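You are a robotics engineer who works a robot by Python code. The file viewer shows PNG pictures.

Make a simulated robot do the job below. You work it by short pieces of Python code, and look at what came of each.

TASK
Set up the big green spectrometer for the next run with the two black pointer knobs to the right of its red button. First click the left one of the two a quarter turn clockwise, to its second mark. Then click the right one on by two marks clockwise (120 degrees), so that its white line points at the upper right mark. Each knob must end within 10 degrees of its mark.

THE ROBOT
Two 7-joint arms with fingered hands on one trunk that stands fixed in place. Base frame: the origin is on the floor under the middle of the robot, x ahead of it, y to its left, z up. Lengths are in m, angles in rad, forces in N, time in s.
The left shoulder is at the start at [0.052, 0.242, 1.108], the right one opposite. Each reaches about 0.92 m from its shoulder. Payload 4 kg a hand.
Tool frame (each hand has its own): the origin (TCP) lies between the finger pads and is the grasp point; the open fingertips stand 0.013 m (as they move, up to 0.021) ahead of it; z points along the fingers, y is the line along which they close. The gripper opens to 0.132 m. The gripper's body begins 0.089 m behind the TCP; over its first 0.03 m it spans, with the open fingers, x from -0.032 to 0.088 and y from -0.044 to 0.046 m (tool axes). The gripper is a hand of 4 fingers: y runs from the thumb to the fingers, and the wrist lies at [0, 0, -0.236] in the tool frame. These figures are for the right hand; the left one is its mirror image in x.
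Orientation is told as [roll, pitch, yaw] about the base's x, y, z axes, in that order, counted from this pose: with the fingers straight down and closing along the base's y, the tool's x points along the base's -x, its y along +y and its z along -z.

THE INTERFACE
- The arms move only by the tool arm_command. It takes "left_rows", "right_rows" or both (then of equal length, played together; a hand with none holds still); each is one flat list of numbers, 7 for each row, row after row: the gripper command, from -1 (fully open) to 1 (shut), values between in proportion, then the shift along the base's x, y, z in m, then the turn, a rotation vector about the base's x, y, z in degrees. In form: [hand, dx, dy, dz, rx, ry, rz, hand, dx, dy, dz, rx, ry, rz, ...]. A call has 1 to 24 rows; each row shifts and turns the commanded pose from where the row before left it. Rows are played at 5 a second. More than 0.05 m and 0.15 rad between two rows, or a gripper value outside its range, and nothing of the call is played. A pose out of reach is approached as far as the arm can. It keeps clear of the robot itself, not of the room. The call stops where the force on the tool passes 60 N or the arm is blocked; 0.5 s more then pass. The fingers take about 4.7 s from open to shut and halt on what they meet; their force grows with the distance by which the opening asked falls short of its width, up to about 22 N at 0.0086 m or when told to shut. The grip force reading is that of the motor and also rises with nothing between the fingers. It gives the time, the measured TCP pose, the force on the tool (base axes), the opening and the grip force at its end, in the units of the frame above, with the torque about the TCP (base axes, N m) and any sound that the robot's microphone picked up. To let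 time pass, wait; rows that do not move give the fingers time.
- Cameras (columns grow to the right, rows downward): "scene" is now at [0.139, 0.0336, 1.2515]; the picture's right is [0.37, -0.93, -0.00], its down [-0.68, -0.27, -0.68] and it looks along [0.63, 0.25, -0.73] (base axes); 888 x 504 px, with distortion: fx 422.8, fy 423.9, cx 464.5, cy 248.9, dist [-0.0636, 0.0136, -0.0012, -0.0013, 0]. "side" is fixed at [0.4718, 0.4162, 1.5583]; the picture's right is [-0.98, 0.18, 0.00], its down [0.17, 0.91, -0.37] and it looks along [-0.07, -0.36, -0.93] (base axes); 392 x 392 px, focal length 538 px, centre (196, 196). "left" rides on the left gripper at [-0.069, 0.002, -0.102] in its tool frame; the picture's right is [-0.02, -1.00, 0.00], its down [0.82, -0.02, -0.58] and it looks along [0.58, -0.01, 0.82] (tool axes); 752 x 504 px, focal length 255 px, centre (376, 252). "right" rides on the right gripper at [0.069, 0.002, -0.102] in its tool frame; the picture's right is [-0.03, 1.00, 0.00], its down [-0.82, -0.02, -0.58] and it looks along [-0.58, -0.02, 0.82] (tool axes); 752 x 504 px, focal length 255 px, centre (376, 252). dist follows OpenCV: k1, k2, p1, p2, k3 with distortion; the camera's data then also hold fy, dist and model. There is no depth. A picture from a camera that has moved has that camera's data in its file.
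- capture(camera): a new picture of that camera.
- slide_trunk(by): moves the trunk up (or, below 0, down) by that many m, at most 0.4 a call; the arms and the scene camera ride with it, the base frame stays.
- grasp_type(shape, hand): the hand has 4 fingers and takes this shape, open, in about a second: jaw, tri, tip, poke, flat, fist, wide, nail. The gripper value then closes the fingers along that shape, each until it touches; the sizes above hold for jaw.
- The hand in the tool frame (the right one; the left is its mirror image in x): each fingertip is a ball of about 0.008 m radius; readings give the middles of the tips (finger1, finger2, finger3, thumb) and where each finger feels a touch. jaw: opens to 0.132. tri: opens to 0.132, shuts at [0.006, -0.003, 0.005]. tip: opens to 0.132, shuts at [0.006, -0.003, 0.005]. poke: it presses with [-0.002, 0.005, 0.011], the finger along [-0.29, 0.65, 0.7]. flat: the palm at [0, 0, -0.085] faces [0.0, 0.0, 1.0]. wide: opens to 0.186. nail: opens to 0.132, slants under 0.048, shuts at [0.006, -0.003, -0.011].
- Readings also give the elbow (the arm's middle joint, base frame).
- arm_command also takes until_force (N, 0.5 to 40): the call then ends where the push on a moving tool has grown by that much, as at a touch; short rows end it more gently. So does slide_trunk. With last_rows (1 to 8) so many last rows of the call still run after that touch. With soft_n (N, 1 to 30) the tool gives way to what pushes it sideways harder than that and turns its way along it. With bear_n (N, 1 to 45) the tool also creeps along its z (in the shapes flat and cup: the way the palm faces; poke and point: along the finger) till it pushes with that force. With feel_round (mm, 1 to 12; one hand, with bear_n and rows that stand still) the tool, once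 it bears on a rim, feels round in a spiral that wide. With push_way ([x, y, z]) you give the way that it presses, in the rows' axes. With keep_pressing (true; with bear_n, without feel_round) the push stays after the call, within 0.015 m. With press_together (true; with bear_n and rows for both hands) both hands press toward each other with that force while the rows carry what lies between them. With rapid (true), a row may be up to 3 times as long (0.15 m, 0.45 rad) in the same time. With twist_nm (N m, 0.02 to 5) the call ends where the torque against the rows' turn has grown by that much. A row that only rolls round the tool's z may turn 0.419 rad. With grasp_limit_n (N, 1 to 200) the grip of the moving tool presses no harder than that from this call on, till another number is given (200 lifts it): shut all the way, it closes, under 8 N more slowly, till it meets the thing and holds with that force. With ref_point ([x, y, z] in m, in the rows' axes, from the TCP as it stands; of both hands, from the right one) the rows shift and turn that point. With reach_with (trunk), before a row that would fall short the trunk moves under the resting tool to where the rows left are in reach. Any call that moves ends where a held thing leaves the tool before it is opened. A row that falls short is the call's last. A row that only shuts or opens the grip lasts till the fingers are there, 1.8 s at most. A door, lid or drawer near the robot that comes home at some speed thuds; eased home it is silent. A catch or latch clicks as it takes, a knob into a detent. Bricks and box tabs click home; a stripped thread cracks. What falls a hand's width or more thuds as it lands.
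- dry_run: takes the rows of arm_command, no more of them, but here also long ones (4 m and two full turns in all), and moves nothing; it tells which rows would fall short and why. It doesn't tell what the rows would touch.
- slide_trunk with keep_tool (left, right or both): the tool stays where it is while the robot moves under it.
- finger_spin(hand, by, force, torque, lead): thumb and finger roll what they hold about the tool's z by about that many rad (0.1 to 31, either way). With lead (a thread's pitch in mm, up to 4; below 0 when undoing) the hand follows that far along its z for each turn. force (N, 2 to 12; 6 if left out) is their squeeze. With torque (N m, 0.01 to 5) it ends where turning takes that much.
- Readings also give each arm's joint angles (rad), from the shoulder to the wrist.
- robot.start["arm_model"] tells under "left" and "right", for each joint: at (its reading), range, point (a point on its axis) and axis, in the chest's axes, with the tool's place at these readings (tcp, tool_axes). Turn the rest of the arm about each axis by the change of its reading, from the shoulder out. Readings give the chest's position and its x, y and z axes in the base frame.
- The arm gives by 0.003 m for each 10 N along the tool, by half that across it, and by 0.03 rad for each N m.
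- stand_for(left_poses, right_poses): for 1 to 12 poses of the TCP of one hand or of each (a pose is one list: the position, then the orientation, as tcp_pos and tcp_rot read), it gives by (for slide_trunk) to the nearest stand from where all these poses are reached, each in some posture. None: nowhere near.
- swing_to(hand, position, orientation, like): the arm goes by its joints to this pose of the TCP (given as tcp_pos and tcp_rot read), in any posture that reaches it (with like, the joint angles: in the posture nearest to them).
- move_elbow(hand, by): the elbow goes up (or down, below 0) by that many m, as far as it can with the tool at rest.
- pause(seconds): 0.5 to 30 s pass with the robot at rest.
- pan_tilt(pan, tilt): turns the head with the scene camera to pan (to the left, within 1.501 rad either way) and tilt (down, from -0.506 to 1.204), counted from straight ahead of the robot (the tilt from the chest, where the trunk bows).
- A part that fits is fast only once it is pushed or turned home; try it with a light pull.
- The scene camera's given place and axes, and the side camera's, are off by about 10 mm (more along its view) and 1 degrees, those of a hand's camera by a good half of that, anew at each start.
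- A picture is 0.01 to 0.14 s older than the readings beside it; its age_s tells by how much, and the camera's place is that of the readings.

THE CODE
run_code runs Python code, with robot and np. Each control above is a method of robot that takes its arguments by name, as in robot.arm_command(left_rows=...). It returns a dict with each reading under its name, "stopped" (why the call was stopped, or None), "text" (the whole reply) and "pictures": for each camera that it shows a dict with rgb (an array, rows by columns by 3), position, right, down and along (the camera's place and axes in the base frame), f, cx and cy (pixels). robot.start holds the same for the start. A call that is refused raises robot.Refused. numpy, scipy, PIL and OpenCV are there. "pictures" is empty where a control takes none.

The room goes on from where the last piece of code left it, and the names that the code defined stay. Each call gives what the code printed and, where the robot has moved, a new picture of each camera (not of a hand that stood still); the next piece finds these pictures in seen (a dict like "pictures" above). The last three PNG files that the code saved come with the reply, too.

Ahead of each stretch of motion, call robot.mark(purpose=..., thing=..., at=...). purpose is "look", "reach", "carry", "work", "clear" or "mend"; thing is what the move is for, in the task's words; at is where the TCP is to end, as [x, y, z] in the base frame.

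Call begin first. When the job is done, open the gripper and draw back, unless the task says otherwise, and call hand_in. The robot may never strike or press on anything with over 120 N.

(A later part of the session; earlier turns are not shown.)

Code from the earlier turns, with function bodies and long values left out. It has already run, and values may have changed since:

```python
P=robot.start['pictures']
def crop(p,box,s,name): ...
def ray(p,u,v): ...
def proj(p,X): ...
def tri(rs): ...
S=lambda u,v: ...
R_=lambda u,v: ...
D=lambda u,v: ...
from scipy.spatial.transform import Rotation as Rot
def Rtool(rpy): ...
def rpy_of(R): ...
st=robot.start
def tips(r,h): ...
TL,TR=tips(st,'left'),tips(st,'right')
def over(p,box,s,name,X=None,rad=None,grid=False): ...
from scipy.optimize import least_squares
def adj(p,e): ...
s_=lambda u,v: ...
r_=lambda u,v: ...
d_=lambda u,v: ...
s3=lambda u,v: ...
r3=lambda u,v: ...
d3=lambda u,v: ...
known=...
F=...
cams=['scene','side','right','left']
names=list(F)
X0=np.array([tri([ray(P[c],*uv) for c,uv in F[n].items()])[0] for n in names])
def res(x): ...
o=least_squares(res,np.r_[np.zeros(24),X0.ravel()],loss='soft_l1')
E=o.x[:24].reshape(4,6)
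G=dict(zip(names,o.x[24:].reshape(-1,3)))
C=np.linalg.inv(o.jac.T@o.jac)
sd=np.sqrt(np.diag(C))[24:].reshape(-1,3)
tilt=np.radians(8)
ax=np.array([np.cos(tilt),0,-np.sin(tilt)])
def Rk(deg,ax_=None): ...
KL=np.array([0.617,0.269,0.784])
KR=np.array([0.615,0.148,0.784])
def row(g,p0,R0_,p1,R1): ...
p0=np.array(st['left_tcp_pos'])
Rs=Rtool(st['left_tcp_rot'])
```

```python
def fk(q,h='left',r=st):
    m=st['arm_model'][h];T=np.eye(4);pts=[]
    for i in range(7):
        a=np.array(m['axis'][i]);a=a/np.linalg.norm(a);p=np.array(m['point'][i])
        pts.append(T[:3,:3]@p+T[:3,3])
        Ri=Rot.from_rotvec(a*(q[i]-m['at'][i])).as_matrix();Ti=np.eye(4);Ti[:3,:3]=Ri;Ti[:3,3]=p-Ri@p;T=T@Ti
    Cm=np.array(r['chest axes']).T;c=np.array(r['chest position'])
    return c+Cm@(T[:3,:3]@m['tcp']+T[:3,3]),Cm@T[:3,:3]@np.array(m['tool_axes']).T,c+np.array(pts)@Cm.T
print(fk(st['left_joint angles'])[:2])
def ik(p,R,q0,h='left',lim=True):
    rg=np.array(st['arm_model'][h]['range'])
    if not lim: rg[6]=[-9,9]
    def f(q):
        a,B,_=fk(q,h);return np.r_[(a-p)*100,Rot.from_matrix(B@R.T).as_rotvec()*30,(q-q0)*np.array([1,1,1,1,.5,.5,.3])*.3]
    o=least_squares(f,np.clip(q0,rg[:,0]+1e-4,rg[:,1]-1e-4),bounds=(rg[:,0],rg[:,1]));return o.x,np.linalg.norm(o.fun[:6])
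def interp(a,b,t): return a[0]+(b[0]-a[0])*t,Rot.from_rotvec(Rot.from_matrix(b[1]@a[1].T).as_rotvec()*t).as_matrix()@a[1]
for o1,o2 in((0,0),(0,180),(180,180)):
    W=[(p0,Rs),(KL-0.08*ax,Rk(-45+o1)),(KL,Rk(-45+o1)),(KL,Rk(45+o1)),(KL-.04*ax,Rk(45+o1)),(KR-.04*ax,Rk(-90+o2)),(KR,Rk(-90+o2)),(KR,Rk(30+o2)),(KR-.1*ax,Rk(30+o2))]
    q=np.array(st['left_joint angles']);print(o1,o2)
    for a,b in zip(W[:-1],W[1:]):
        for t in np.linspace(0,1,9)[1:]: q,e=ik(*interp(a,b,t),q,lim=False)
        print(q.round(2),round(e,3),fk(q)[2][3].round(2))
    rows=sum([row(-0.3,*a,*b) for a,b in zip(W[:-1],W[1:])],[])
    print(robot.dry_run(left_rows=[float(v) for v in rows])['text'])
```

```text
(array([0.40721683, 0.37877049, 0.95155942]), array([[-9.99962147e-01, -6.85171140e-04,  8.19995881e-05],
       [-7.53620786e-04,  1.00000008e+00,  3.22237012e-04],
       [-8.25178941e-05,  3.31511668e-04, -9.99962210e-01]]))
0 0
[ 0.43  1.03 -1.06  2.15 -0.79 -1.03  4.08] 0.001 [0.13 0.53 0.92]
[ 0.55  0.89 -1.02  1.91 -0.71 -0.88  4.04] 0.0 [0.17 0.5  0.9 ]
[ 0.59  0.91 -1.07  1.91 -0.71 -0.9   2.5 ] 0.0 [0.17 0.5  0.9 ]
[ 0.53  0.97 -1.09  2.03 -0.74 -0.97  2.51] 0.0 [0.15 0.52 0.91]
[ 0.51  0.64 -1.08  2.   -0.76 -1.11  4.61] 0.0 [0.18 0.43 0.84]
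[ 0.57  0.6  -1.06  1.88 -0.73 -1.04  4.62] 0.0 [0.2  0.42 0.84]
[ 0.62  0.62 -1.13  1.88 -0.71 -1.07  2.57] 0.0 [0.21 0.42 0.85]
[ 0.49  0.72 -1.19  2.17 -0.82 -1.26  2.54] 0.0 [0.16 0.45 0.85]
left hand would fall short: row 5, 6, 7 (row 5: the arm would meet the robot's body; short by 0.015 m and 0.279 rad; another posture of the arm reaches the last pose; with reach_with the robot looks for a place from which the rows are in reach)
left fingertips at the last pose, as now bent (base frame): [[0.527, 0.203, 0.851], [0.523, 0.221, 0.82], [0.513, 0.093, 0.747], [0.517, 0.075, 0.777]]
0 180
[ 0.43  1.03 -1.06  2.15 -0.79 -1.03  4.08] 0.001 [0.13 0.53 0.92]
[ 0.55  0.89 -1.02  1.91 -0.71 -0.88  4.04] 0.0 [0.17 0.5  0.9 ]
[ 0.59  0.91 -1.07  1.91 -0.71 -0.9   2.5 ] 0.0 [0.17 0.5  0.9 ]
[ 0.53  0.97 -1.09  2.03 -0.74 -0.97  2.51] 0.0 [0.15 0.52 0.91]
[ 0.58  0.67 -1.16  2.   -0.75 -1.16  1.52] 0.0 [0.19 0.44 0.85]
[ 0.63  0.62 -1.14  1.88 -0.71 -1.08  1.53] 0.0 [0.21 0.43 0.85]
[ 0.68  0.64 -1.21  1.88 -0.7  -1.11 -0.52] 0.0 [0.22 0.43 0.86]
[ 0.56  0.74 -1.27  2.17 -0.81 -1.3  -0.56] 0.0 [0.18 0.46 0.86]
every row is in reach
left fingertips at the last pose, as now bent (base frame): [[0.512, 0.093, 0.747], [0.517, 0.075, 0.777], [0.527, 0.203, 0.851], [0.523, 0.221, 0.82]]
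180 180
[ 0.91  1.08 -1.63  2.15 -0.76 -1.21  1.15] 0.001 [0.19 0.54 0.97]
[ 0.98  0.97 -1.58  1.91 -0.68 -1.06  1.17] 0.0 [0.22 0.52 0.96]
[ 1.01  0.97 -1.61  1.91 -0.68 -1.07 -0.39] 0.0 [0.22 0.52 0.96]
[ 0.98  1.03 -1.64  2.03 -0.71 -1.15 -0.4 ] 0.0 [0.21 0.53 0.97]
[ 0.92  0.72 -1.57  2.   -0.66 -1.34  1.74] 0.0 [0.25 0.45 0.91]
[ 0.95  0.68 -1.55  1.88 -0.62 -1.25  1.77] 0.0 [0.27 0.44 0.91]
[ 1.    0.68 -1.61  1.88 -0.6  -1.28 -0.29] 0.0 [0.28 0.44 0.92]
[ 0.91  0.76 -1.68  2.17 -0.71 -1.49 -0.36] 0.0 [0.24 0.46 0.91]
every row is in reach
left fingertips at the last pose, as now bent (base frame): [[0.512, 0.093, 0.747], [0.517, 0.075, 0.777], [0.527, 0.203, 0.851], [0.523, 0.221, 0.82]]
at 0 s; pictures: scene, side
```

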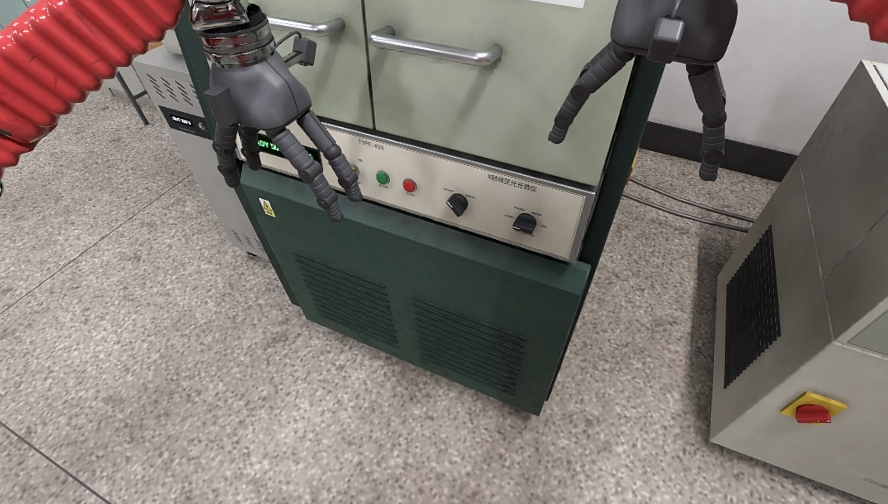

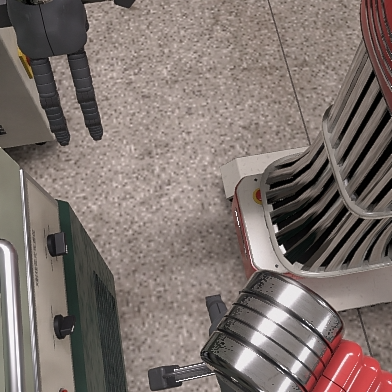

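```python
cmd=dict(p=p0.copy(),R=Rs.copy(),g=-1.0)
gw=lambda w:1-2*w/0.132
def prof(n,k=3):
    w=np.minimum(np.minimum(np.arange(1,n+1),np.arange(n,0,-1))/(k+1e-9),1);return np.cumsum(w)/w.sum()
def swtw(Ra,Rb,t):
    c=np.cross(Ra[:,2],Rb[:,2]);s=np.linalg.norm(c)
    v=c/s*np.arctan2(s,Ra[:,2]@Rb[:,2]) if s>1e-9 else np.zeros(3)
    tw=Rot.from_matrix((Rot.from_rotvec(v).as_matrix()@Ra).T@Rb).as_rotvec()
    return Rot.from_rotvec(v*t).as_matrix()@Ra@Rot.from_rotvec(tw*t).as_matrix()
def seg(p1,R1,g1,n,k=3,a=None):
    a=a or (cmd['p'],cmd['R'],cmd['g'])
    return [(a[0]+(p1-a[0])*t,swtw(a[1],R1,t),a[2]+(g1-a[2])*t) for t in prof(n,k)]
def torows(W):
    rows=[];p,R=cmd['p'],cmd['R']
    for p1,R1,g in W: rows+=row(float(np.clip(g,-1,1)),p,R,p1,R1);p,R=p1,R1
    return [float(v) for v in rows]
log=[]
def show(r):
    print('\n'.join(l for l in r['text'].split('\n') if not l.startswith('right_')))
def play(W,**kw):
    r=robot.arm_command(left_rows=torows(W),**kw);log.append(r)
    cmd.update(p=W[-1][0].copy(),R=W[-1][1].copy(),g=W[-1][2])
    if r['stopped']: cmd.update(p=np.array(r['left_tcp_pos']),R=Rtool(r['left_tcp_rot']))
    print('stopped',r['stopped']);show(r)
    print('err',(np.array(r['left_tcp_pos'])-W[-1][0]).round(4),np.degrees(Rot.from_matrix(Rtool(r['left_tcp_rot'])@W[-1][1].T).as_rotvec()).round(2))
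    return r
tgt=KL-0.075*ax
W=seg(tgt,Rk(135),gw(0.05),24,3)
q=np.array(st['left_joint angles'])
for w in W[::3]: q,e=ik(w[0],w[1],q);print(q.round(2),round(e,3),fk(q)[2][5].round(2))
d=robot.dry_run(left_rows=torows(W))['text'];print(d)
if 'every row is in reach' in d:
    robot.mark(purpose='reach',thing='left black pointer knob',at=KL.tolist())
    r=play(W)
```

```text
[ 1.06  1.22 -0.59  2.11  1.57 -1.98  2.32] 0.0 [0.41 0.38 1.18]
[ 0.99  1.28 -0.61  2.22  1.44 -1.77  2.06] 0.001 [0.38 0.36 1.16]
[ 0.91  1.35 -0.66  2.33  1.25 -1.54  1.81] 0.001 [0.36 0.35 1.13]
[ 0.82  1.38 -0.73  2.42  0.97 -1.34  1.61] 0.001 [0.33 0.33 1.08]
[ 0.72  1.36 -0.82  2.46  0.59 -1.2   1.45] 0.001 [0.32 0.32 1.03]
[ 0.62  1.29 -0.92  2.44  0.17 -1.12  1.29] 0.001 [0.3  0.3  0.98]
[ 0.53  1.19 -1.01  2.35 -0.26 -1.07  1.13] 0.001 [0.3  0.29 0.91]
[ 0.48  1.07 -1.08  2.2  -0.65 -1.04  1.  ] 0.001 [0.31 0.27 0.85]
every row is in reach
left fingertips at the last pose, as now bent (base frame): [[0.551, 0.204, 0.835], [0.555, 0.229, 0.86], [0.54, 0.334, 0.756], [0.537, 0.309, 0.731]]
stopped None
t: 6.0
left_tcp_pos: [0.5425, 0.2683, 0.7965]
left_tcp_rot: [1.374, 0.778, -1.706]
left_ft_force: [-0.1, -0.3, -0.2]
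left_ft_torque: [-0.01, 0.01, 0.0]
left_gripper_width: 0.0512
left_grasp_force: 0.0
left_shape: jaw
left_fingertips: [[-0.0179, 0.0333, 0.0047], [0.018, 0.0335, 0.0039], [0.0187, -0.0336, 0.0054], [-0.0179, -0.0325, 0.0051]]
left_joint angles: [0.565, 1.052, -1.21, 2.152, -0.766, -1.084, 0.988]
left_elbow: [0.1461, 0.5345, 0.9325]
left joints allow a turn about the tool's z of: [4.538, -4.189]
trunk travel left (down, up): [-0.335, 0.42]
chest position: [0.0313, -0.0005, 1.1091]
chest axes: [[0.9924, 0.0, -0.1228], [0.0, 1.0, 0.0], [0.1228, 0.0, 0.9924]]
head pan, tilt: [0.382, 0.82]
err [-0.0002 -0.0007  0.0021] [0.13 0.01 0.2 ]
at 6 s; pictures: scene, left, side
```

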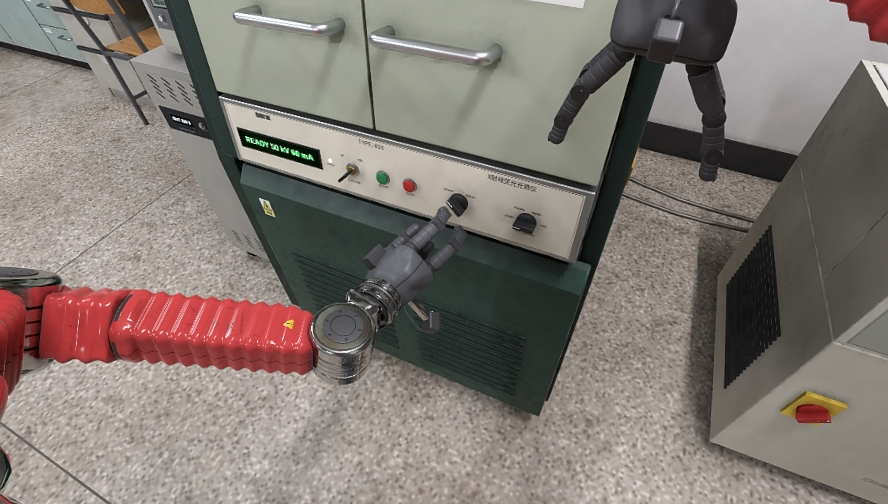

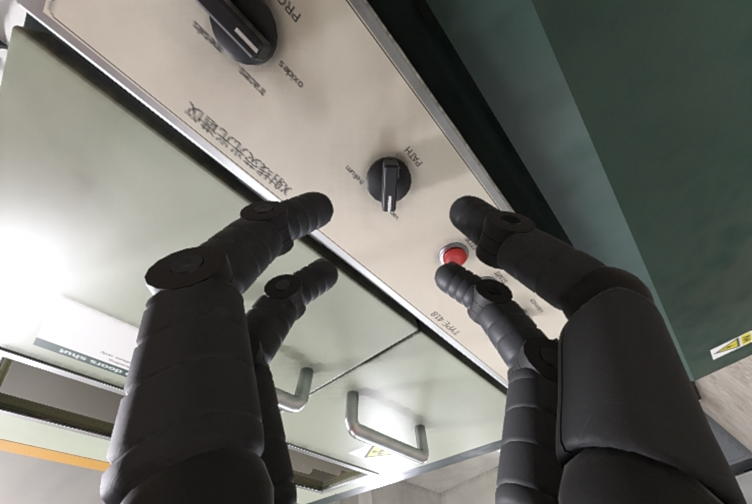

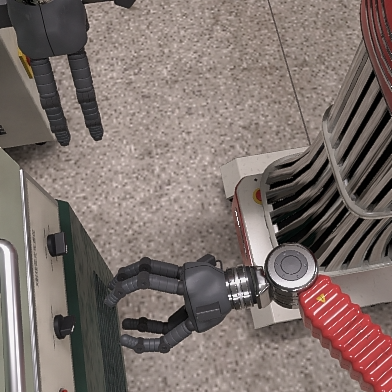

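```python
V1=dict(seen);r1=r
EE=dict(zip(cams,E))
T1=tips(r1,'left')
over(adj(V1['left'],EE['left']),(330,130,450,240),9,'a.png',[G['Lo'],G['Li'],KL,G['L0'],G['L1']])
over(adj(V1['left'],EE['left']),(170,0,330,130),7,'b.png',[G[k] for k in('Ro','Ri','R0','R1','R2')])
over(adj(V1['left'],EE['left']),(260,160,560,360),4,'c.png',T1,0.008)
```

```text
at 6 s; pictures: a.png, b.png, c.png
```

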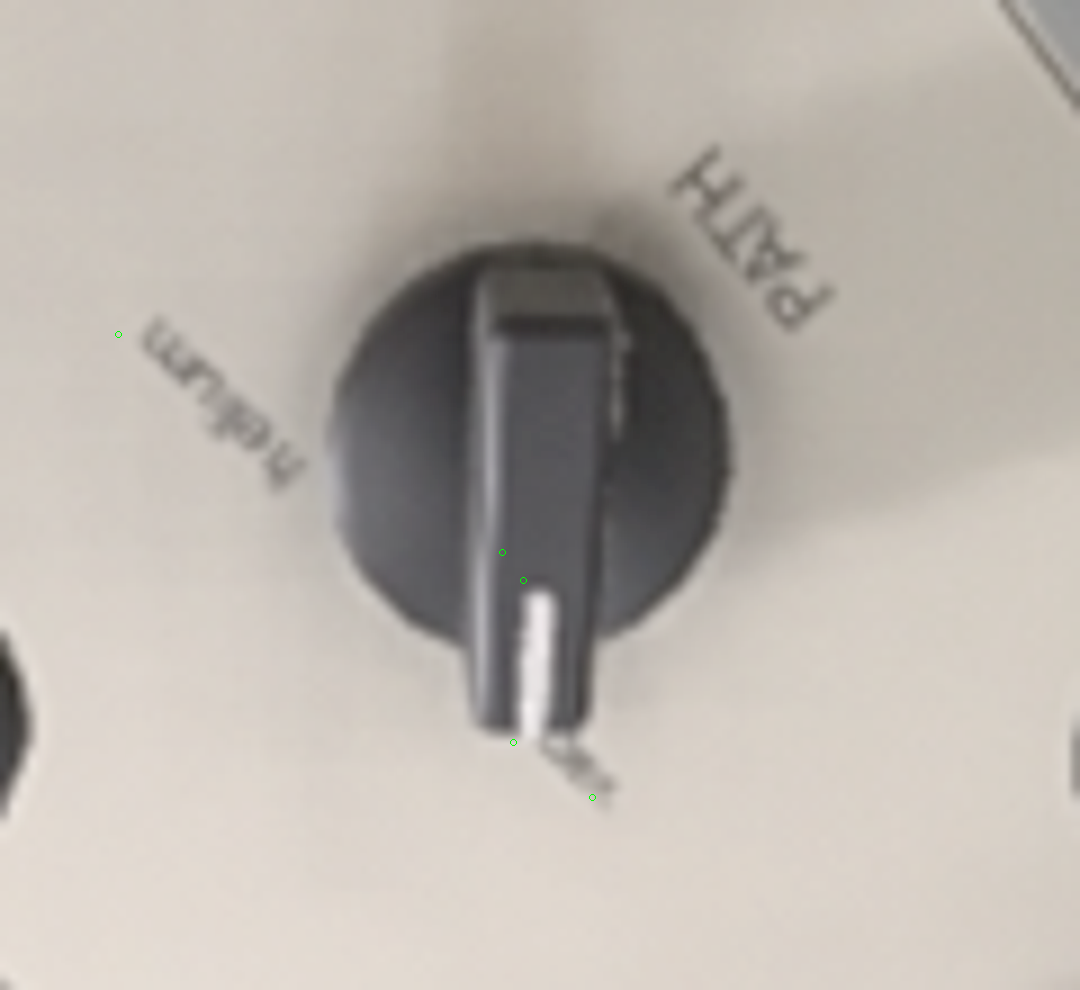

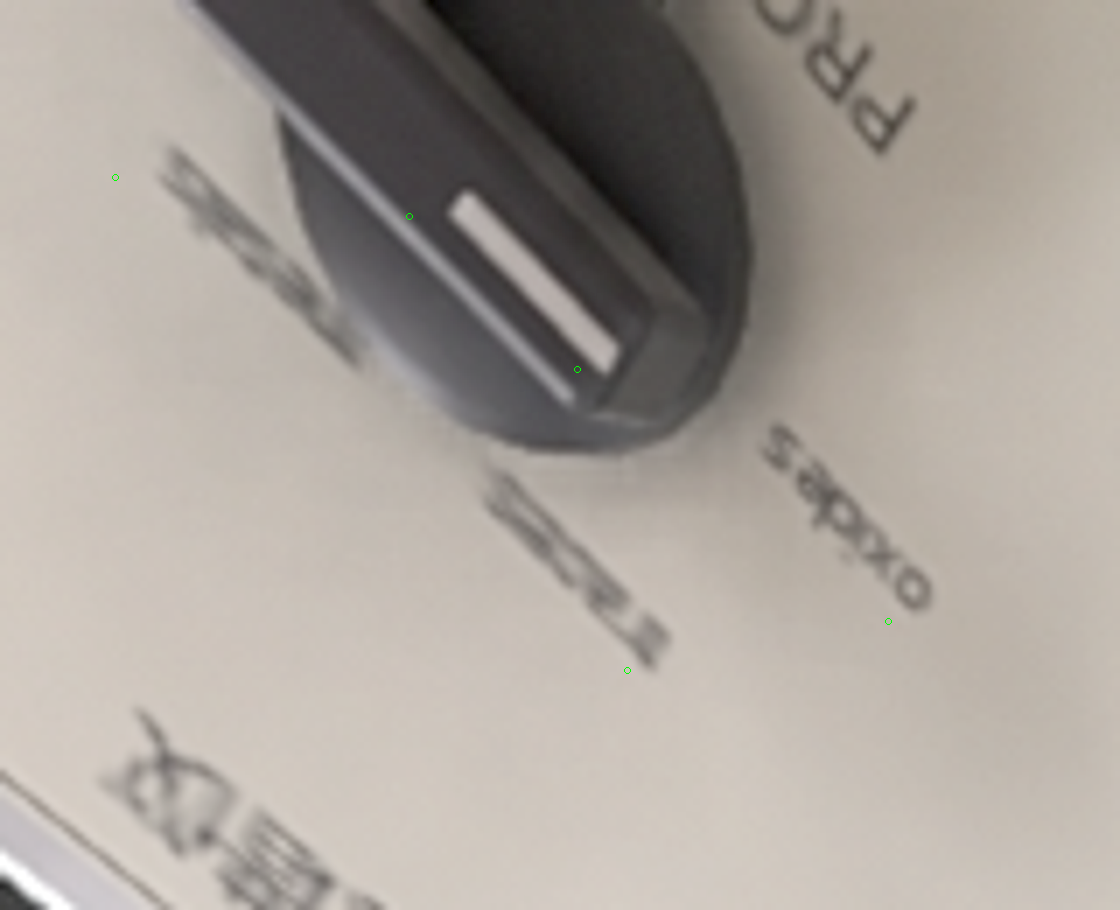

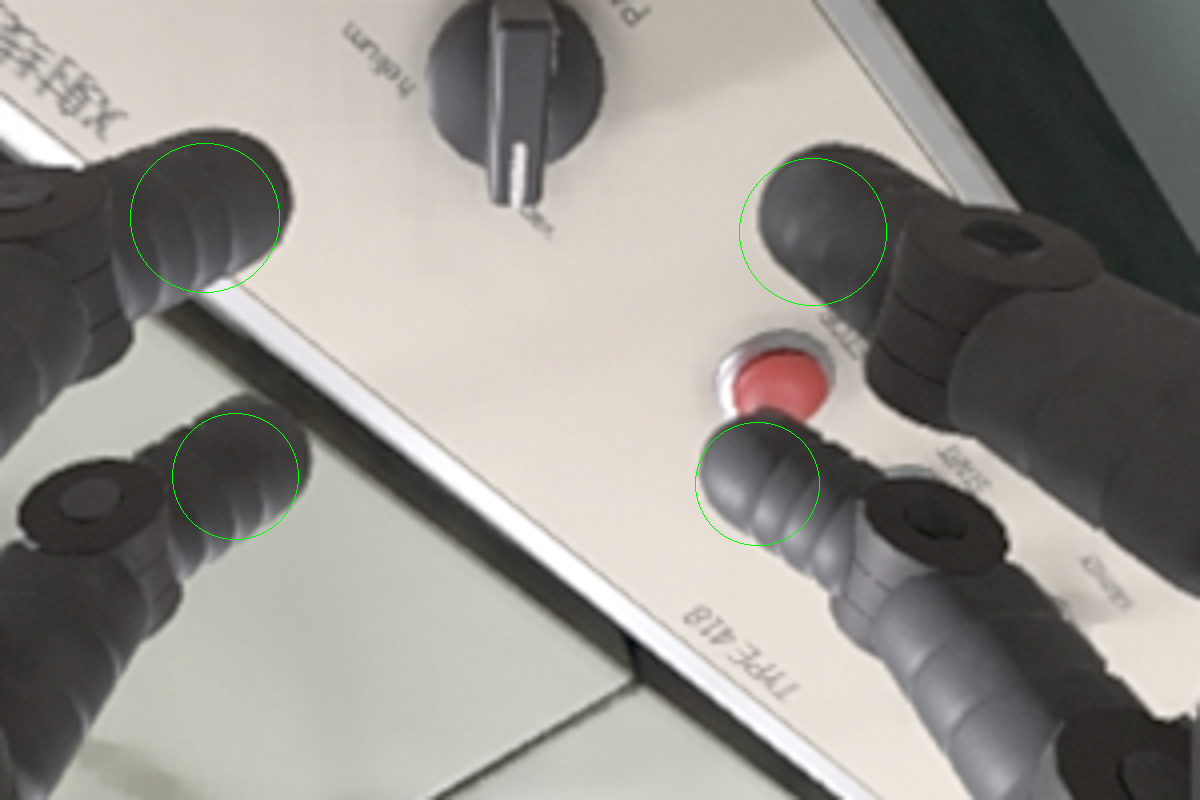

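```python
over(adj(V1['scene'],EE['scene']),(390,170,500,270),9,'a.png',T1,0.008)
over(adj(V1['side'],EE['side']),(40,270,170,370),8,'b.png',T1,0.008)
```

```text
at 6 s; pictures: a.png, b.png
```

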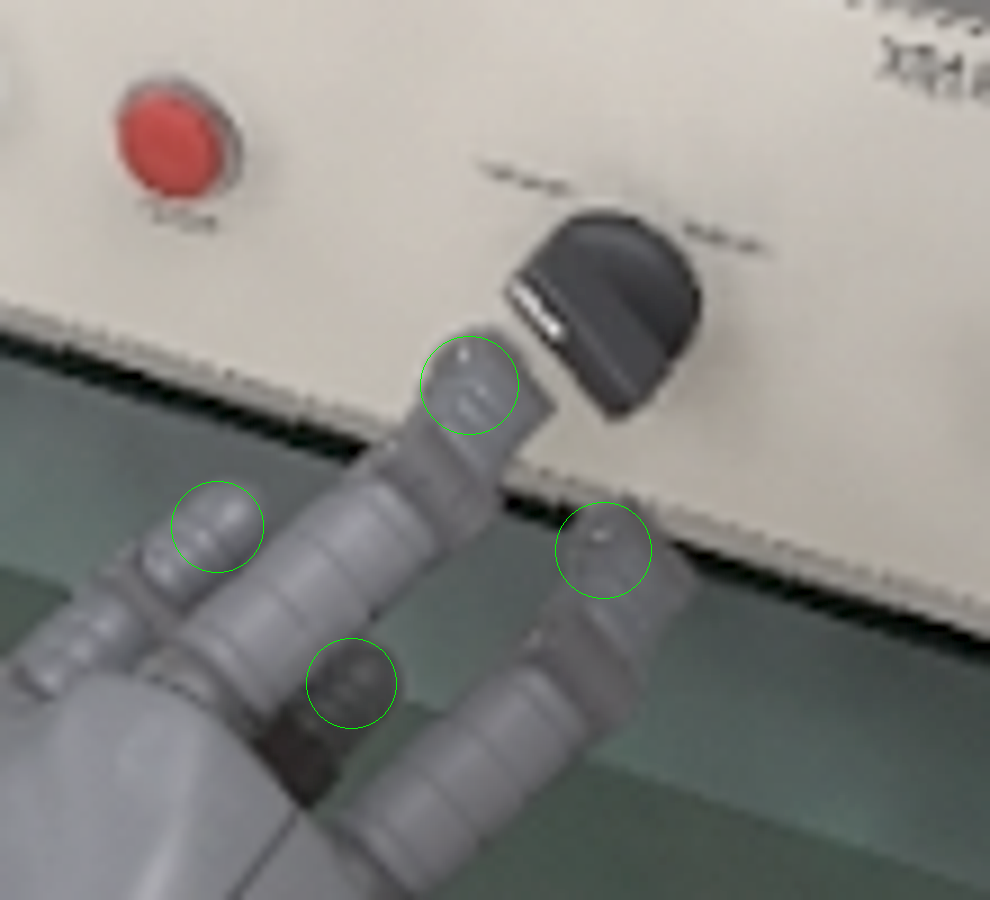

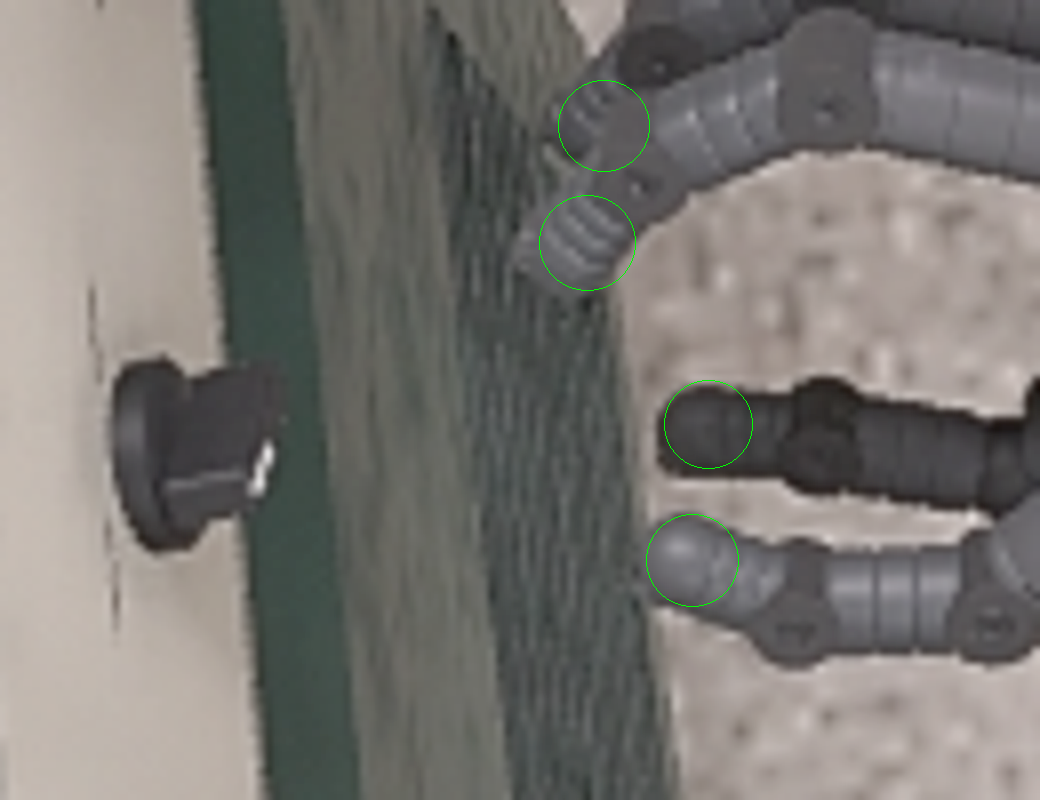

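```python
views={c:(c,P[c]) for c in cams}; views['l1']=('left',V1['left'])
a_=lambda u,v:(330+u/9,130+v/9); b_=lambda u,v:(170+u/7,v/7); c_=lambda u,v:(260+u/4,160+v/4)
for n,uv in dict(Lo=a_(531,740),Li=a_(541,591),L1=a_(148,331),L0=a_(610,797),Ro=b_(614,361),Ri=b_(459,201),R0=b_(925,604),R1=b_(662,655),R2=b_(168,163),X=c_(112,122),type=c_(740,655)).items(): F[n]['l1']=uv
known=[k for k in known if k[0]!='left']
known+=[('l1',T1[0],c_(216,205)),('l1',T1[1],c_(248,461)),('l1',T1[2],c_(763,472)),('l1',T1[3],c_(834,219))]
known+=[('scene',T1[i],(390+u/9,170+v/9)) for i,u,v in((0,612,548),(1,476,380),(2,220,523),(3,352,683))]
known+=[('side',T1[i],(40+u/8,270+v/8)) for i,u,v in((0,595,128),(1,578,247),(2,690,563),(3,703,430))]
def BA():
    global E,EE,G
    names=list(F)
    X0=np.array([tri([ray(adj(views[c][1],EE[views[c][0]]),*uv) for c,uv in F[n].items()])[0] for n in names])
    def res(x):
        E=x[:24].reshape(4,6);X=x[24:].reshape(-1,3);Q={v:adj(p,E[cams.index(c)]) for v,(c,p) in views.items()};r=[]
        for i,c in enumerate(cams): r+=list(E[i]/np.array([.008,.008,.014,.014,.014,.014])/(1 if i<2 else .6))
        for c,Xk,uv in known: r+=list((proj(Q[c],Xk)[0]-uv)/(1.2 if c in('scene','side') else 6 if c=='right' else 2.5))
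        for n,Xn in zip(names,X):
            for c,uv in F[n].items(): r+=list((proj(Q[c],Xn)[0]-uv)/0.6)
        g=dict(zip(names,X))
        r+=[(g['R0'][2]-g['R3'][2])/.001,(g['R1'][2]-g['R2'][2])/.001,(g['L0'][2]-g['L1'][2])/.001,(g['X'][2]-g['type'][2])/.003]
        return np.array(r)
    o=least_squares(res,np.r_[E.ravel(),X0.ravel()],loss='soft_l1')
    E=o.x[:24].reshape(4,6);EE=dict(zip(cams,E));print(E.round(4),o.cost)
    G=dict(zip(names,o.x[24:].reshape(-1,3)))
    sd=np.sqrt(np.diag(np.linalg.inv(o.jac.T@o.jac)))[24:].reshape(-1,3)
    for n,s in zip(names,sd): print(n,G[n].round(4),s.round(4),round(G[n]@ax,4))
BA()
def onpl(p,uv,d):
    o,r=ray(p,*uv);return o+r*(d-o@ax)/(r@ax)
Q=adj(V1['left'],EE['left']);dt=(G['Lo']+G['Li'])@ax/2;dp=(G['L0']+G['L1'])@ax/2
Rt=Rtool(r1['left_tcp_rot']);pt=np.array(r1['left_tcp_pos'])
for n,uv,d in [('tail',a_(550,322),dt),('head',a_(531,735),dt),('l',a_(482,530),dt+.001),('r',a_(603,530),dt+.001),('dl',a_(330,455),dp-.005),('dr',a_(733,462),dp-.005),('dtop',a_(535,240),dp),('tailfoot',a_(545,268),dp-.008)]:
    X=onpl(Q,uv,d);print(n,X.round(4),((X-pt)@Rt).round(4))
```

```text
[[-0.0111 -0.0026  0.0008  0.0006 -0.0136 -0.0246]
 [ 0.0025 -0.0031  0.0075  0.001   0.0036  0.0048]
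 [ 0.0044  0.0031  0.0138  0.0027  0.0033 -0.0086]
 [-0.0064 -0.0013  0.0055  0.007  -0.0041 -0.0088]] 17.099912057312608
Ro [0.6146 0.165  0.7835] [0.001  0.0007 0.001 ] 0.4996
Ri [0.6141 0.1525 0.7836] [0.001  0.0007 0.001 ] 0.4991
Lo [0.6163 0.2811 0.7947] [0.001  0.0007 0.0009] 0.4997
Li [0.6151 0.272  0.7857] [0.001  0.0007 0.0009] 0.4998
X [0.646  0.2212 0.8433] [0.001  0.0007 0.0011] 0.5224
R0 [0.6382 0.1869 0.7805] [0.0011 0.0007 0.0011] 0.5233
R3 [0.6382 0.1152 0.7808] [0.0013 0.0009 0.0014] 0.5233
R1 [0.6407 0.1727 0.801 ] [0.0011 0.0007 0.0011] 0.523
R2 [0.6401 0.1265 0.8007] [0.0011 0.0008 0.0012] 0.5224
L1 [0.6406 0.2405 0.7969] [0.001  0.0007 0.001 ] 0.5235
L0 [0.6414 0.3002 0.797 ] [0.0011 0.0008 0.001 ] 0.5242
green [0.6348 0.4172 0.7869] [0.0022 0.0027 0.0026] 0.5191
type [0.6466 0.438  0.8441] [0.0017 0.0017 0.0013] 0.5229
TRc [0.6507 0.0575 0.8615] [0.0015 0.0009 0.0017] 0.5245
BRc [0.6316 0.0549 0.7279] [0.002  0.0011 0.0027] 0.5241
ledge [0.6278 0.0305 0.6548] [0.0022 0.0014 0.0033] 0.5306
floor [0.6242 0.0289 0.1243] [0.0063 0.0028 0.0165] 0.6008
tail [0.6131 0.257  0.7717] [-0.0186 -0.0022  0.0733]
head [0.6163 0.2807 0.7944] [ 0.0144 -0.0028  0.0734]
l [0.6161 0.2655 0.7859] [-0.0023  0.002   0.0744]
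r [0.6152 0.2719 0.7791] [-0.0026 -0.0073  0.0744]
dl [0.6353 0.2574 0.7926] [-0.0015  0.0144  0.0924]
dr [0.632  0.2809 0.7686] [-0.0021 -0.0194  0.0925]
dtop [0.637  0.2572 0.7688] [-0.0182 -0.0019  0.0974]
tailfoot [0.6291 0.2576 0.7696] [-0.0181 -0.0025  0.0894]
at 6 s; pictures: none, as the robot has not moved
```

```python
KL=np.array([0.6147,0.2689,0.7830])
def sync(r): cmd.update(p=np.array(r['left_tcp_pos']),R=Rtool(r['left_tcp_rot']))
cmd['p']=np.array(r1['left_tcp_pos'])
gp=KL+0.002*ax
robot.mark(purpose='reach',thing='left black pointer knob',at=gp.tolist())
r2=play(seg(gp,Rk(135),gw(0.028),8,3))
V2=r2['pictures'];T2=tips(r2,'left')
over(adj(V2['left'],EE['left']),(310,170,470,310),7,'a.png',[G['Lo'],G['Li'],KL,G['L0'],G['L1'],*T2])
over(adj(V2['side'],EE['side']),(30,280,140,370),8,'b.png',T2,0.008)
over(adj(V2['scene'],EE['scene']),(410,170,500,250),9,'c.png',T2,0.008)
```

```text
stopped None
t: 8.5
left_tcp_pos: [0.6132, 0.2708, 0.7795]
left_tcp_rot: [1.374, 0.778, -1.706]
left_ft_force: [0.0, 0.0, 0.7]
left_ft_torque: [0.01, -0.01, -0.04]
left_gripper_width: 0.0288
left_grasp_force: 0.0
left_shape: jaw
left_fingertips: [[-0.0182, 0.0222, 0.0047], [0.0178, 0.0226, 0.0054], [0.0177, -0.022, 0.0049], [-0.018, -0.0215, 0.0049]]
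left_joint angles: [0.67, 0.942, -1.192, 1.925, -0.71, -0.948, 0.993]
left_elbow: [0.1815, 0.5145, 0.9136]
left joints allow a turn about the tool's z of: [4.538, -4.363]
trunk travel left (down, up): [-0.335, 0.42]
chest position: [0.0315, -0.0004, 1.1087]
chest axes: [[0.9924, 0.0, -0.1232], [0.0, 1.0, -0.0001], [0.1232, 0.0001, 0.9924]]
head pan, tilt: [0.382, 0.82]
err [-0.0035  0.0019 -0.0032] [0.13 0.01 0.2 ]
Traceback (most recent call last):
  File "code12", line 9, in <module>
    over(adj(V2['left'],EE['left']),(310,170,470,310),7,'a.png',[G['Lo'],G['Li'],KL,G['L0'],G['L1'],*T2])
             ~~^^^^^^^^
KeyError: 'left'
at 8 s; pictures: scene, left, side
```

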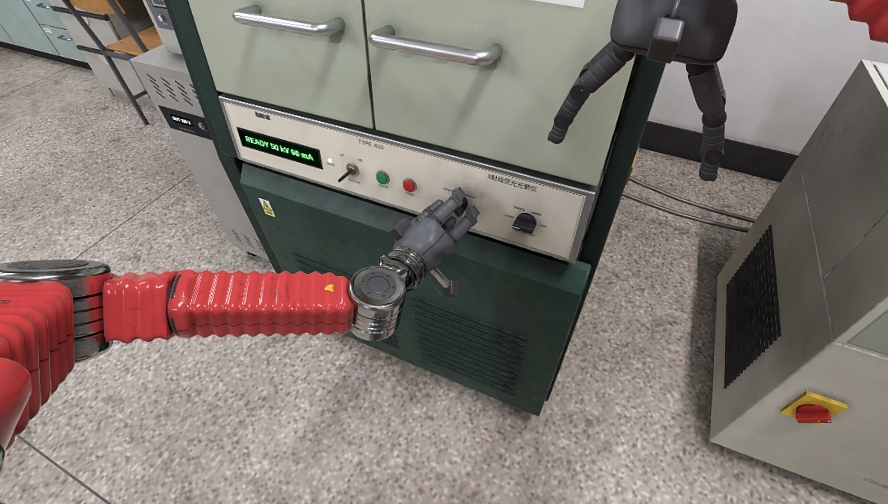

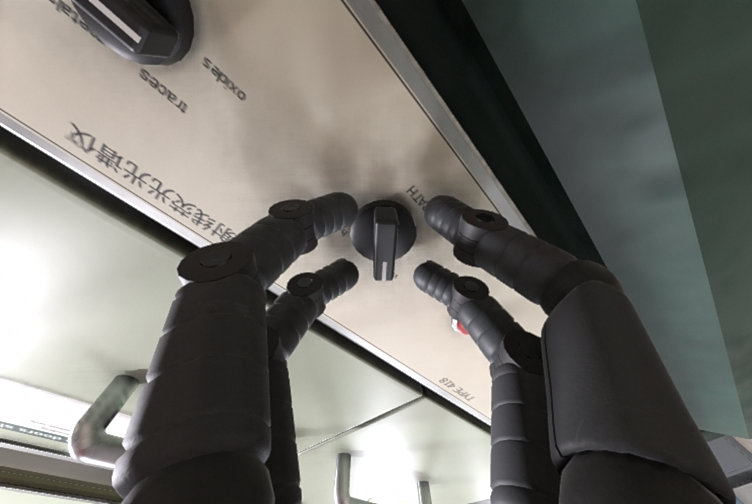

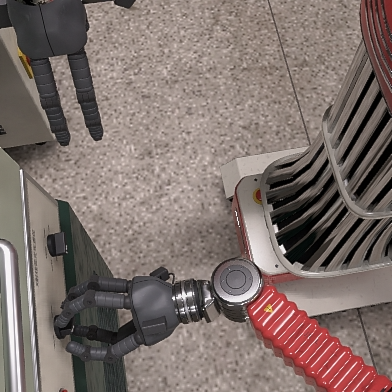

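```python
V2=dict(seen)
for r_x,V in((r1,V1),(r2,V2),(st,P)):
    print((V['left']['position']-np.array(r_x['left_tcp_pos']))@Rtool(r_x['left_tcp_rot']))
over(adj(V2['left'],EE['left']),(310,170,470,310),7,'a.png',[G['Lo'],G['Li'],KL,G['L0'],G['L1'],*T2])
over(adj(V2['side'],EE['side']),(30,280,140,370),8,'b.png',T2,0.008)
over(adj(V2['left'],EE['left']),(70,0,270,140),6,'c.png',[G[k] for k in('Ro','Ri','R0','R1','R2')])
```

```text
[-0.06925923  0.00131588 -0.10116975]
[-0.06818101  0.00253554 -0.1003888 ]
[-0.0686      0.0017975  -0.10250185]
at 8 s; pictures: a.png, b.png, c.png
```

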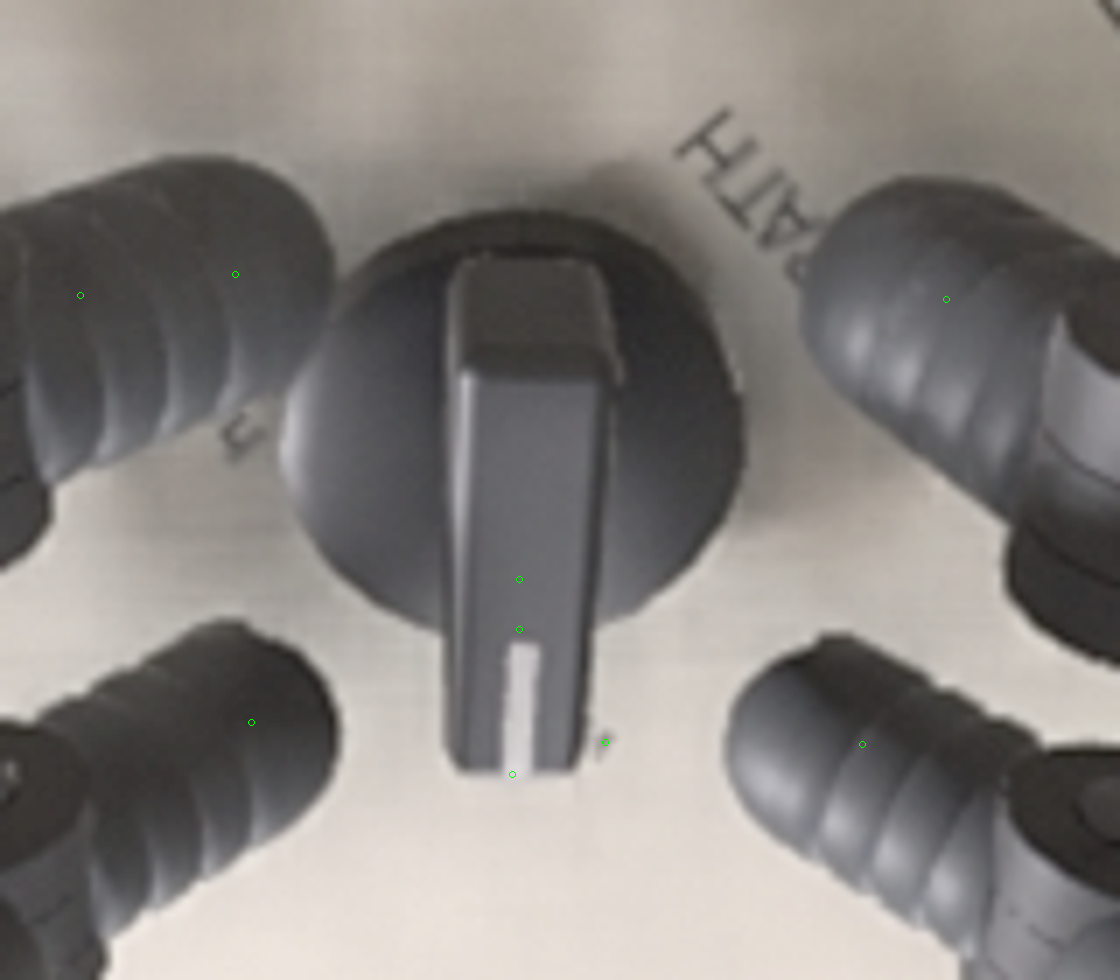

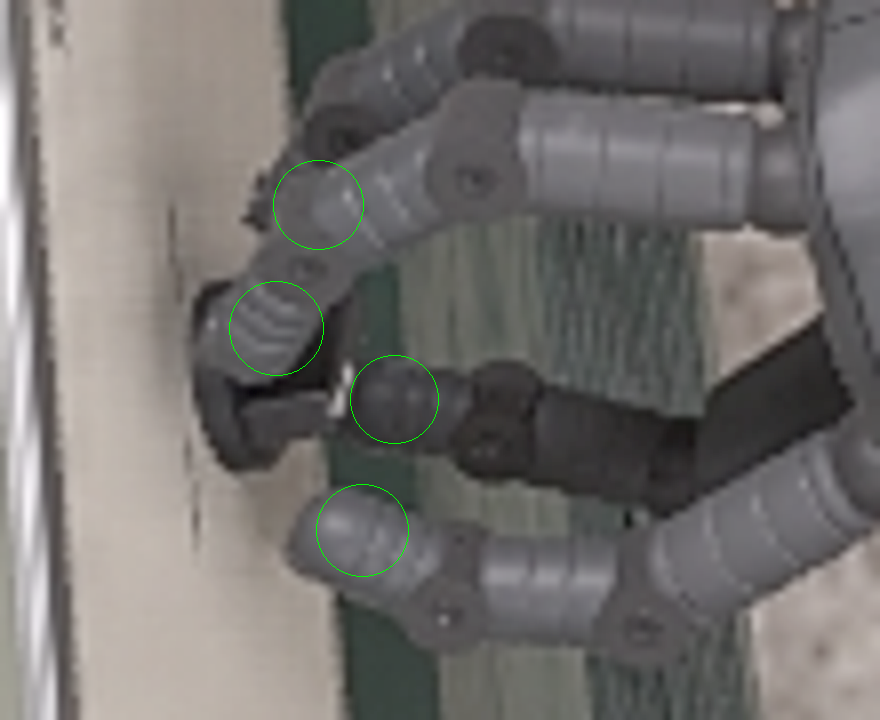

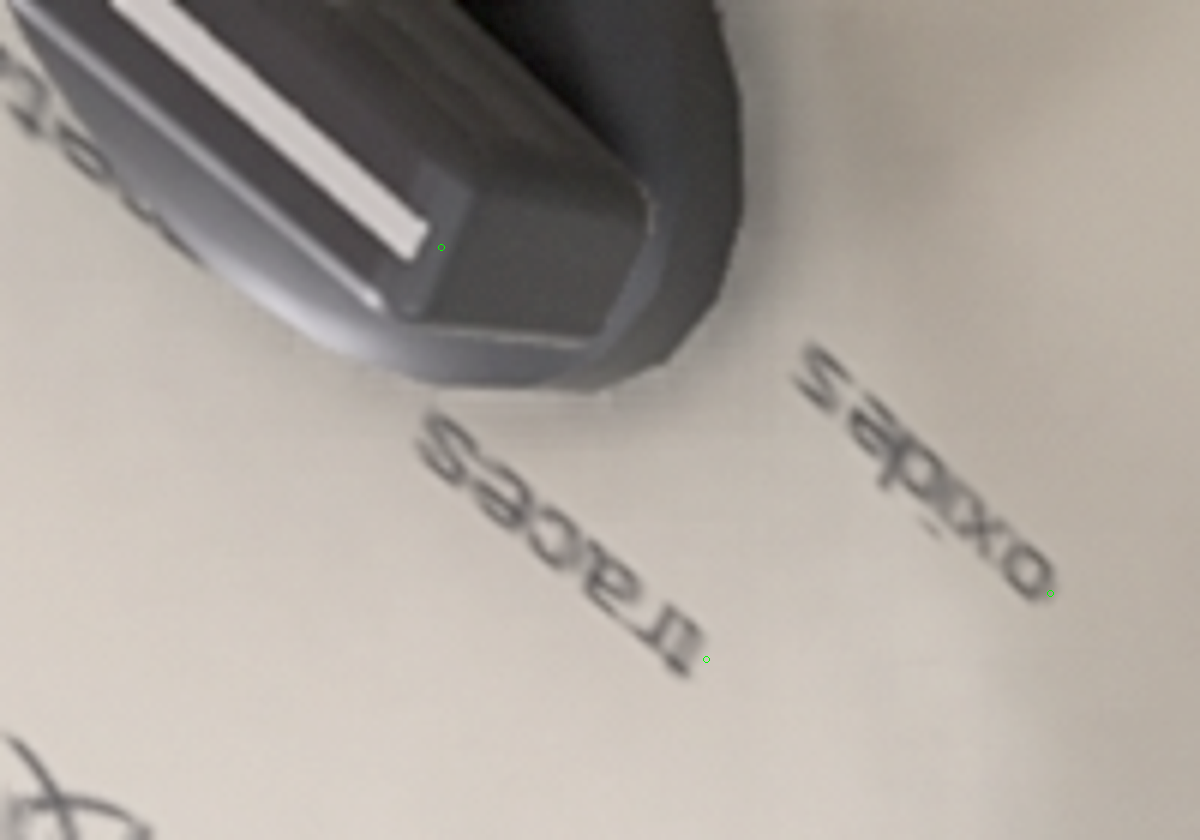

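```python
Rc0=Rtool([0,0,0]).T@np.stack([P['left'][k] for k in('right','down','along')],1)
Rcs=[Rtool(r_x['left_tcp_rot']).T@np.stack([V['left'][k] for k in('right','down','along')],1) for r_x,V in((r1,V1),(r2,V2),(st,P))]
Rc=Rot.from_matrix(Rcs).mean().as_matrix();tc=np.array([-0.0687,0.0019,-0.1016])
def pose(V):
    Rm=Rot.from_matrix(np.stack([V['left'][k] for k in('right','down','along')],1)).as_matrix()@Rc.T
    return V['left']['position']-Rm@tc,Rm
print(pose(V1)[0],pose(V2)[0],pose(P)[0]);print(fk(r1['left_joint angles'],r=r1)[0],fk(r2['left_joint angles'],r=r2)[0])
def ntips(V,w,dz=0.001):
    p,R=pose(V);h=w/2+0.0078
    return p+np.array([[-.018,h,.005+dz],[.018,h,.005+dz],[.018,-h,.005+dz],[-.018,-h,.005+dz]])@R.T
T1=ntips(V1,.051);T2=ntips(V2,.0286)
views['l2']=('left',V2['left'])
a2=lambda u,v:(310+u/7,170+v/7);c2=lambda u,v:(70+u/6,v/6)
for n,uv in dict(Lo=a2(518,775),Li=a2(524,643),Ro=c2(419,244),R0=c2(1046,590),R1=c2(696,660)).items(): F[n]['l2']=uv
F['H1']=dict(l1=a_(718,148),l2=a2(733,108));F['H2']=dict(l1=a_(668,195),l2=a2(676,158))
F['type']['l2']=(457.5,389.5)
known=[k for k in known[:13]]
known+=[('l1',T1[0],c_(216,205)),('l1',T1[1],c_(248,461)),('l1',T1[2],c_(763,472)),('l1',T1[3],c_(834,219))]
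known+=[('l2',T2[0],a2(203,286)),('l2',T2[1],a2(232,738)),('l2',T2[2],a2(836,752)),('l2',T2[3],a2(933,305))]
known+=[('scene',T1[i],(390+u/9,170+v/9)) for i,u,v in((0,612,548),(1,476,380),(2,220,523),(3,352,683))]
known+=[('side',T1[i],(40+u/8,270+v/8)) for i,u,v in((0,595,128),(1,578,247),(2,690,563),(3,703,430))]
known+=[('side',T2[i],(30+u/8,280+v/8)) for i,u,v in((1,258,333),(2,342,535),(3,380,403))]
BA()
dt=(G['Lo']+G['Li'])@ax/2;dp=(G['L0']+G['L1']+G['H1']+G['H2'])@ax/4
Q=adj(V2['left'],EE['left']);pt,Rt=pose(V2)
for n,uv,d in [('tail',a2(535,378),dt),('tailc',a2(535,345),dt+.002),('head',a2(517,772),dt),('l',a2(452,560),dt+.002),('r',a2(600,560),dt+.002),('dl',a2(280,438),dp-.005),('dr',a2(745,440),dp-.005),('dtop',a2(520,208),dp),('tailfoot',a2(525,258),dp-.008)]:
    X=onpl(Q,uv,d);print(n,X.round(4),((X-pt)@Rt).round(4))
pts=np.array([G[k] for k in('X','R0','R1','R2','R3','L0','L1','H1','H2','type')]);print(np.linalg.svd(pts-pts.mean(0))[2][2])
```

```text
[0.54290404 0.2682656  0.79542688] [0.61453285 0.27073454 0.78005455] [0.40947307 0.37916642 0.94995259]
[0.54044163 0.26755675 0.79873642] [0.61250648 0.27034243 0.78360025]
[[-0.0114 -0.0042  0.0013 -0.0028 -0.0131 -0.0236]
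 [ 0.0022 -0.0041  0.009  -0.001   0.0032  0.0043]
 [ 0.0051  0.0029  0.0148  0.0033  0.0009 -0.0079]
 [-0.0057 -0.0027  0.0065  0.0086 -0.0031 -0.0076]] 24.50644973330922
Ro [0.6148 0.1651 0.7822] [0.0008 0.0006 0.0007] 0.5
Ri [0.6149 0.1528 0.782 ] [0.0009 0.0006 0.0008] 0.5
Lo [0.6171 0.281  0.7928] [0.0008 0.0005 0.0005] 0.5008
Li [0.6153 0.272  0.7843] [0.0009 0.0006 0.0005] 0.5002
X [0.6468 0.2213 0.8416] [0.0008 0.0006 0.0007] 0.5234
R0 [0.6388 0.1869 0.7789] [0.0009 0.0005 0.0006] 0.5241
R3 [0.6388 0.1152 0.7792] [0.0011 0.0008 0.0011] 0.5241
R1 [0.6412 0.1728 0.7995] [0.0008 0.0005 0.0007] 0.5237
R2 [0.6409 0.1268 0.799 ] [0.0009 0.0006 0.0008] 0.5235
L1 [0.6413 0.2405 0.7952] [0.0009 0.0006 0.0006] 0.5244
L0 [0.6421 0.3    0.7953] [0.0009 0.0007 0.0007] 0.5251
green [0.636  0.4178 0.7847] [0.0019 0.0026 0.0024] 0.5206
type [0.6479 0.4386 0.842 ] [0.0011 0.0015 0.0009] 0.5244
TRc [0.6513 0.0575 0.8601] [0.0013 0.0008 0.0016] 0.5252
BRc [0.6323 0.0547 0.7257] [0.0018 0.001  0.0025] 0.5251
ledge [0.6287 0.0303 0.652 ] [0.0019 0.0013 0.003 ] 0.5318
floor [0.625  0.0278 0.1162] [0.0059 0.0026 0.0157] 0.6027
H1 [0.6349 0.2618 0.752 ] [0.0036 0.0013 0.0005] 0.5241
H2 [0.6355 0.2618 0.7571] [0.0034 0.0012 0.0005] 0.524
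tail [0.6137 0.2581 0.7708] [-0.0155  0.0024  0.0004]
tailc [0.6156 0.2572 0.7697] [-0.0167  0.0024  0.0024]
head [0.6168 0.2805 0.7925] [0.0158 0.002  0.0005]
l [0.6176 0.2653 0.7841] [-0.0007  0.007   0.0025]
r [0.6166 0.2719 0.7771] [-0.001  -0.0027  0.0025]
dl [0.6357 0.2569 0.7915] [0.0004 0.0199 0.0193]
dr [0.6323 0.2806 0.7668] [-0.0006 -0.0144  0.0194]
dtop [0.6374 0.2573 0.7673] [-0.0162  0.0029  0.0244]
tailfoot [0.6295 0.2576 0.7684] [-0.016   0.0027  0.0164]
[ 0.9910633  -0.00354702 -0.13334528]
at 8 s; pictures: none, as the robot has not moved
```

```python
pt,Rt=pose(V2)
KL=pt+Rt@np.array([-0.0003,0.0022,0.0005]);print(KL)
cmd['p']=pt.copy()
gp=KL+0.002*ax
robot.mark(purpose='reach',thing='left black pointer knob',at=gp.tolist())
r3_=play([(gp,Rk(135),gw(0.02)),(gp,Rk(135),1.0),(gp,Rk(135),1.0)],grasp_limit_n=16)
```

```text
[0.61522164 0.26896715 0.78131229]
stopped None
t: 10.6
left_tcp_pos: [0.6166, 0.2689, 0.783]
left_tcp_rot: [1.379, 0.777, -1.7]
left_ft_force: [-0.3, 0.5, 2.6]
left_mean force: [-0.31, 0.31, 1.15]
left_ft_torque: [0.0, -0.15, 0.06]
left_gripper_width: 0.0062
left_grasp_force: 12.7
left_shape: jaw
left_fingertips: [[-0.0174, 0.0094, 0.0051], [0.0182, 0.011, 0.0061], [0.0175, -0.0098, 0.0055], [-0.0188, -0.011, 0.0051]]
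left_touch: [[-0.0174, 0.005, 0.0067], [0.0156, 0.0085, 0.0116], [0.0158, -0.0069, 0.0095], [-0.0165, -0.0064, 0.0046]]
left_joint angles: [0.674, 0.937, -1.19, 1.923, -0.707, -0.949, 0.988]
left_elbow: [0.185, 0.5094, 0.9154]
left joints allow a turn about the tool's z of: [4.538, -4.363]
trunk travel left (down, up): [-0.335, 0.42]
chest position: [0.0313, -0.0004, 1.1087]
chest axes: [[0.9924, 0.0, -0.1231], [0.0, 1.0, -0.0001], [0.1231, 0.0, 0.9924]]
head pan, tilt: [0.382, 0.82]
err [-0.0006 -0.0001  0.002 ] [ 0.05 -0.19  0.34]
at 11 s; pictures: scene, left, side
```

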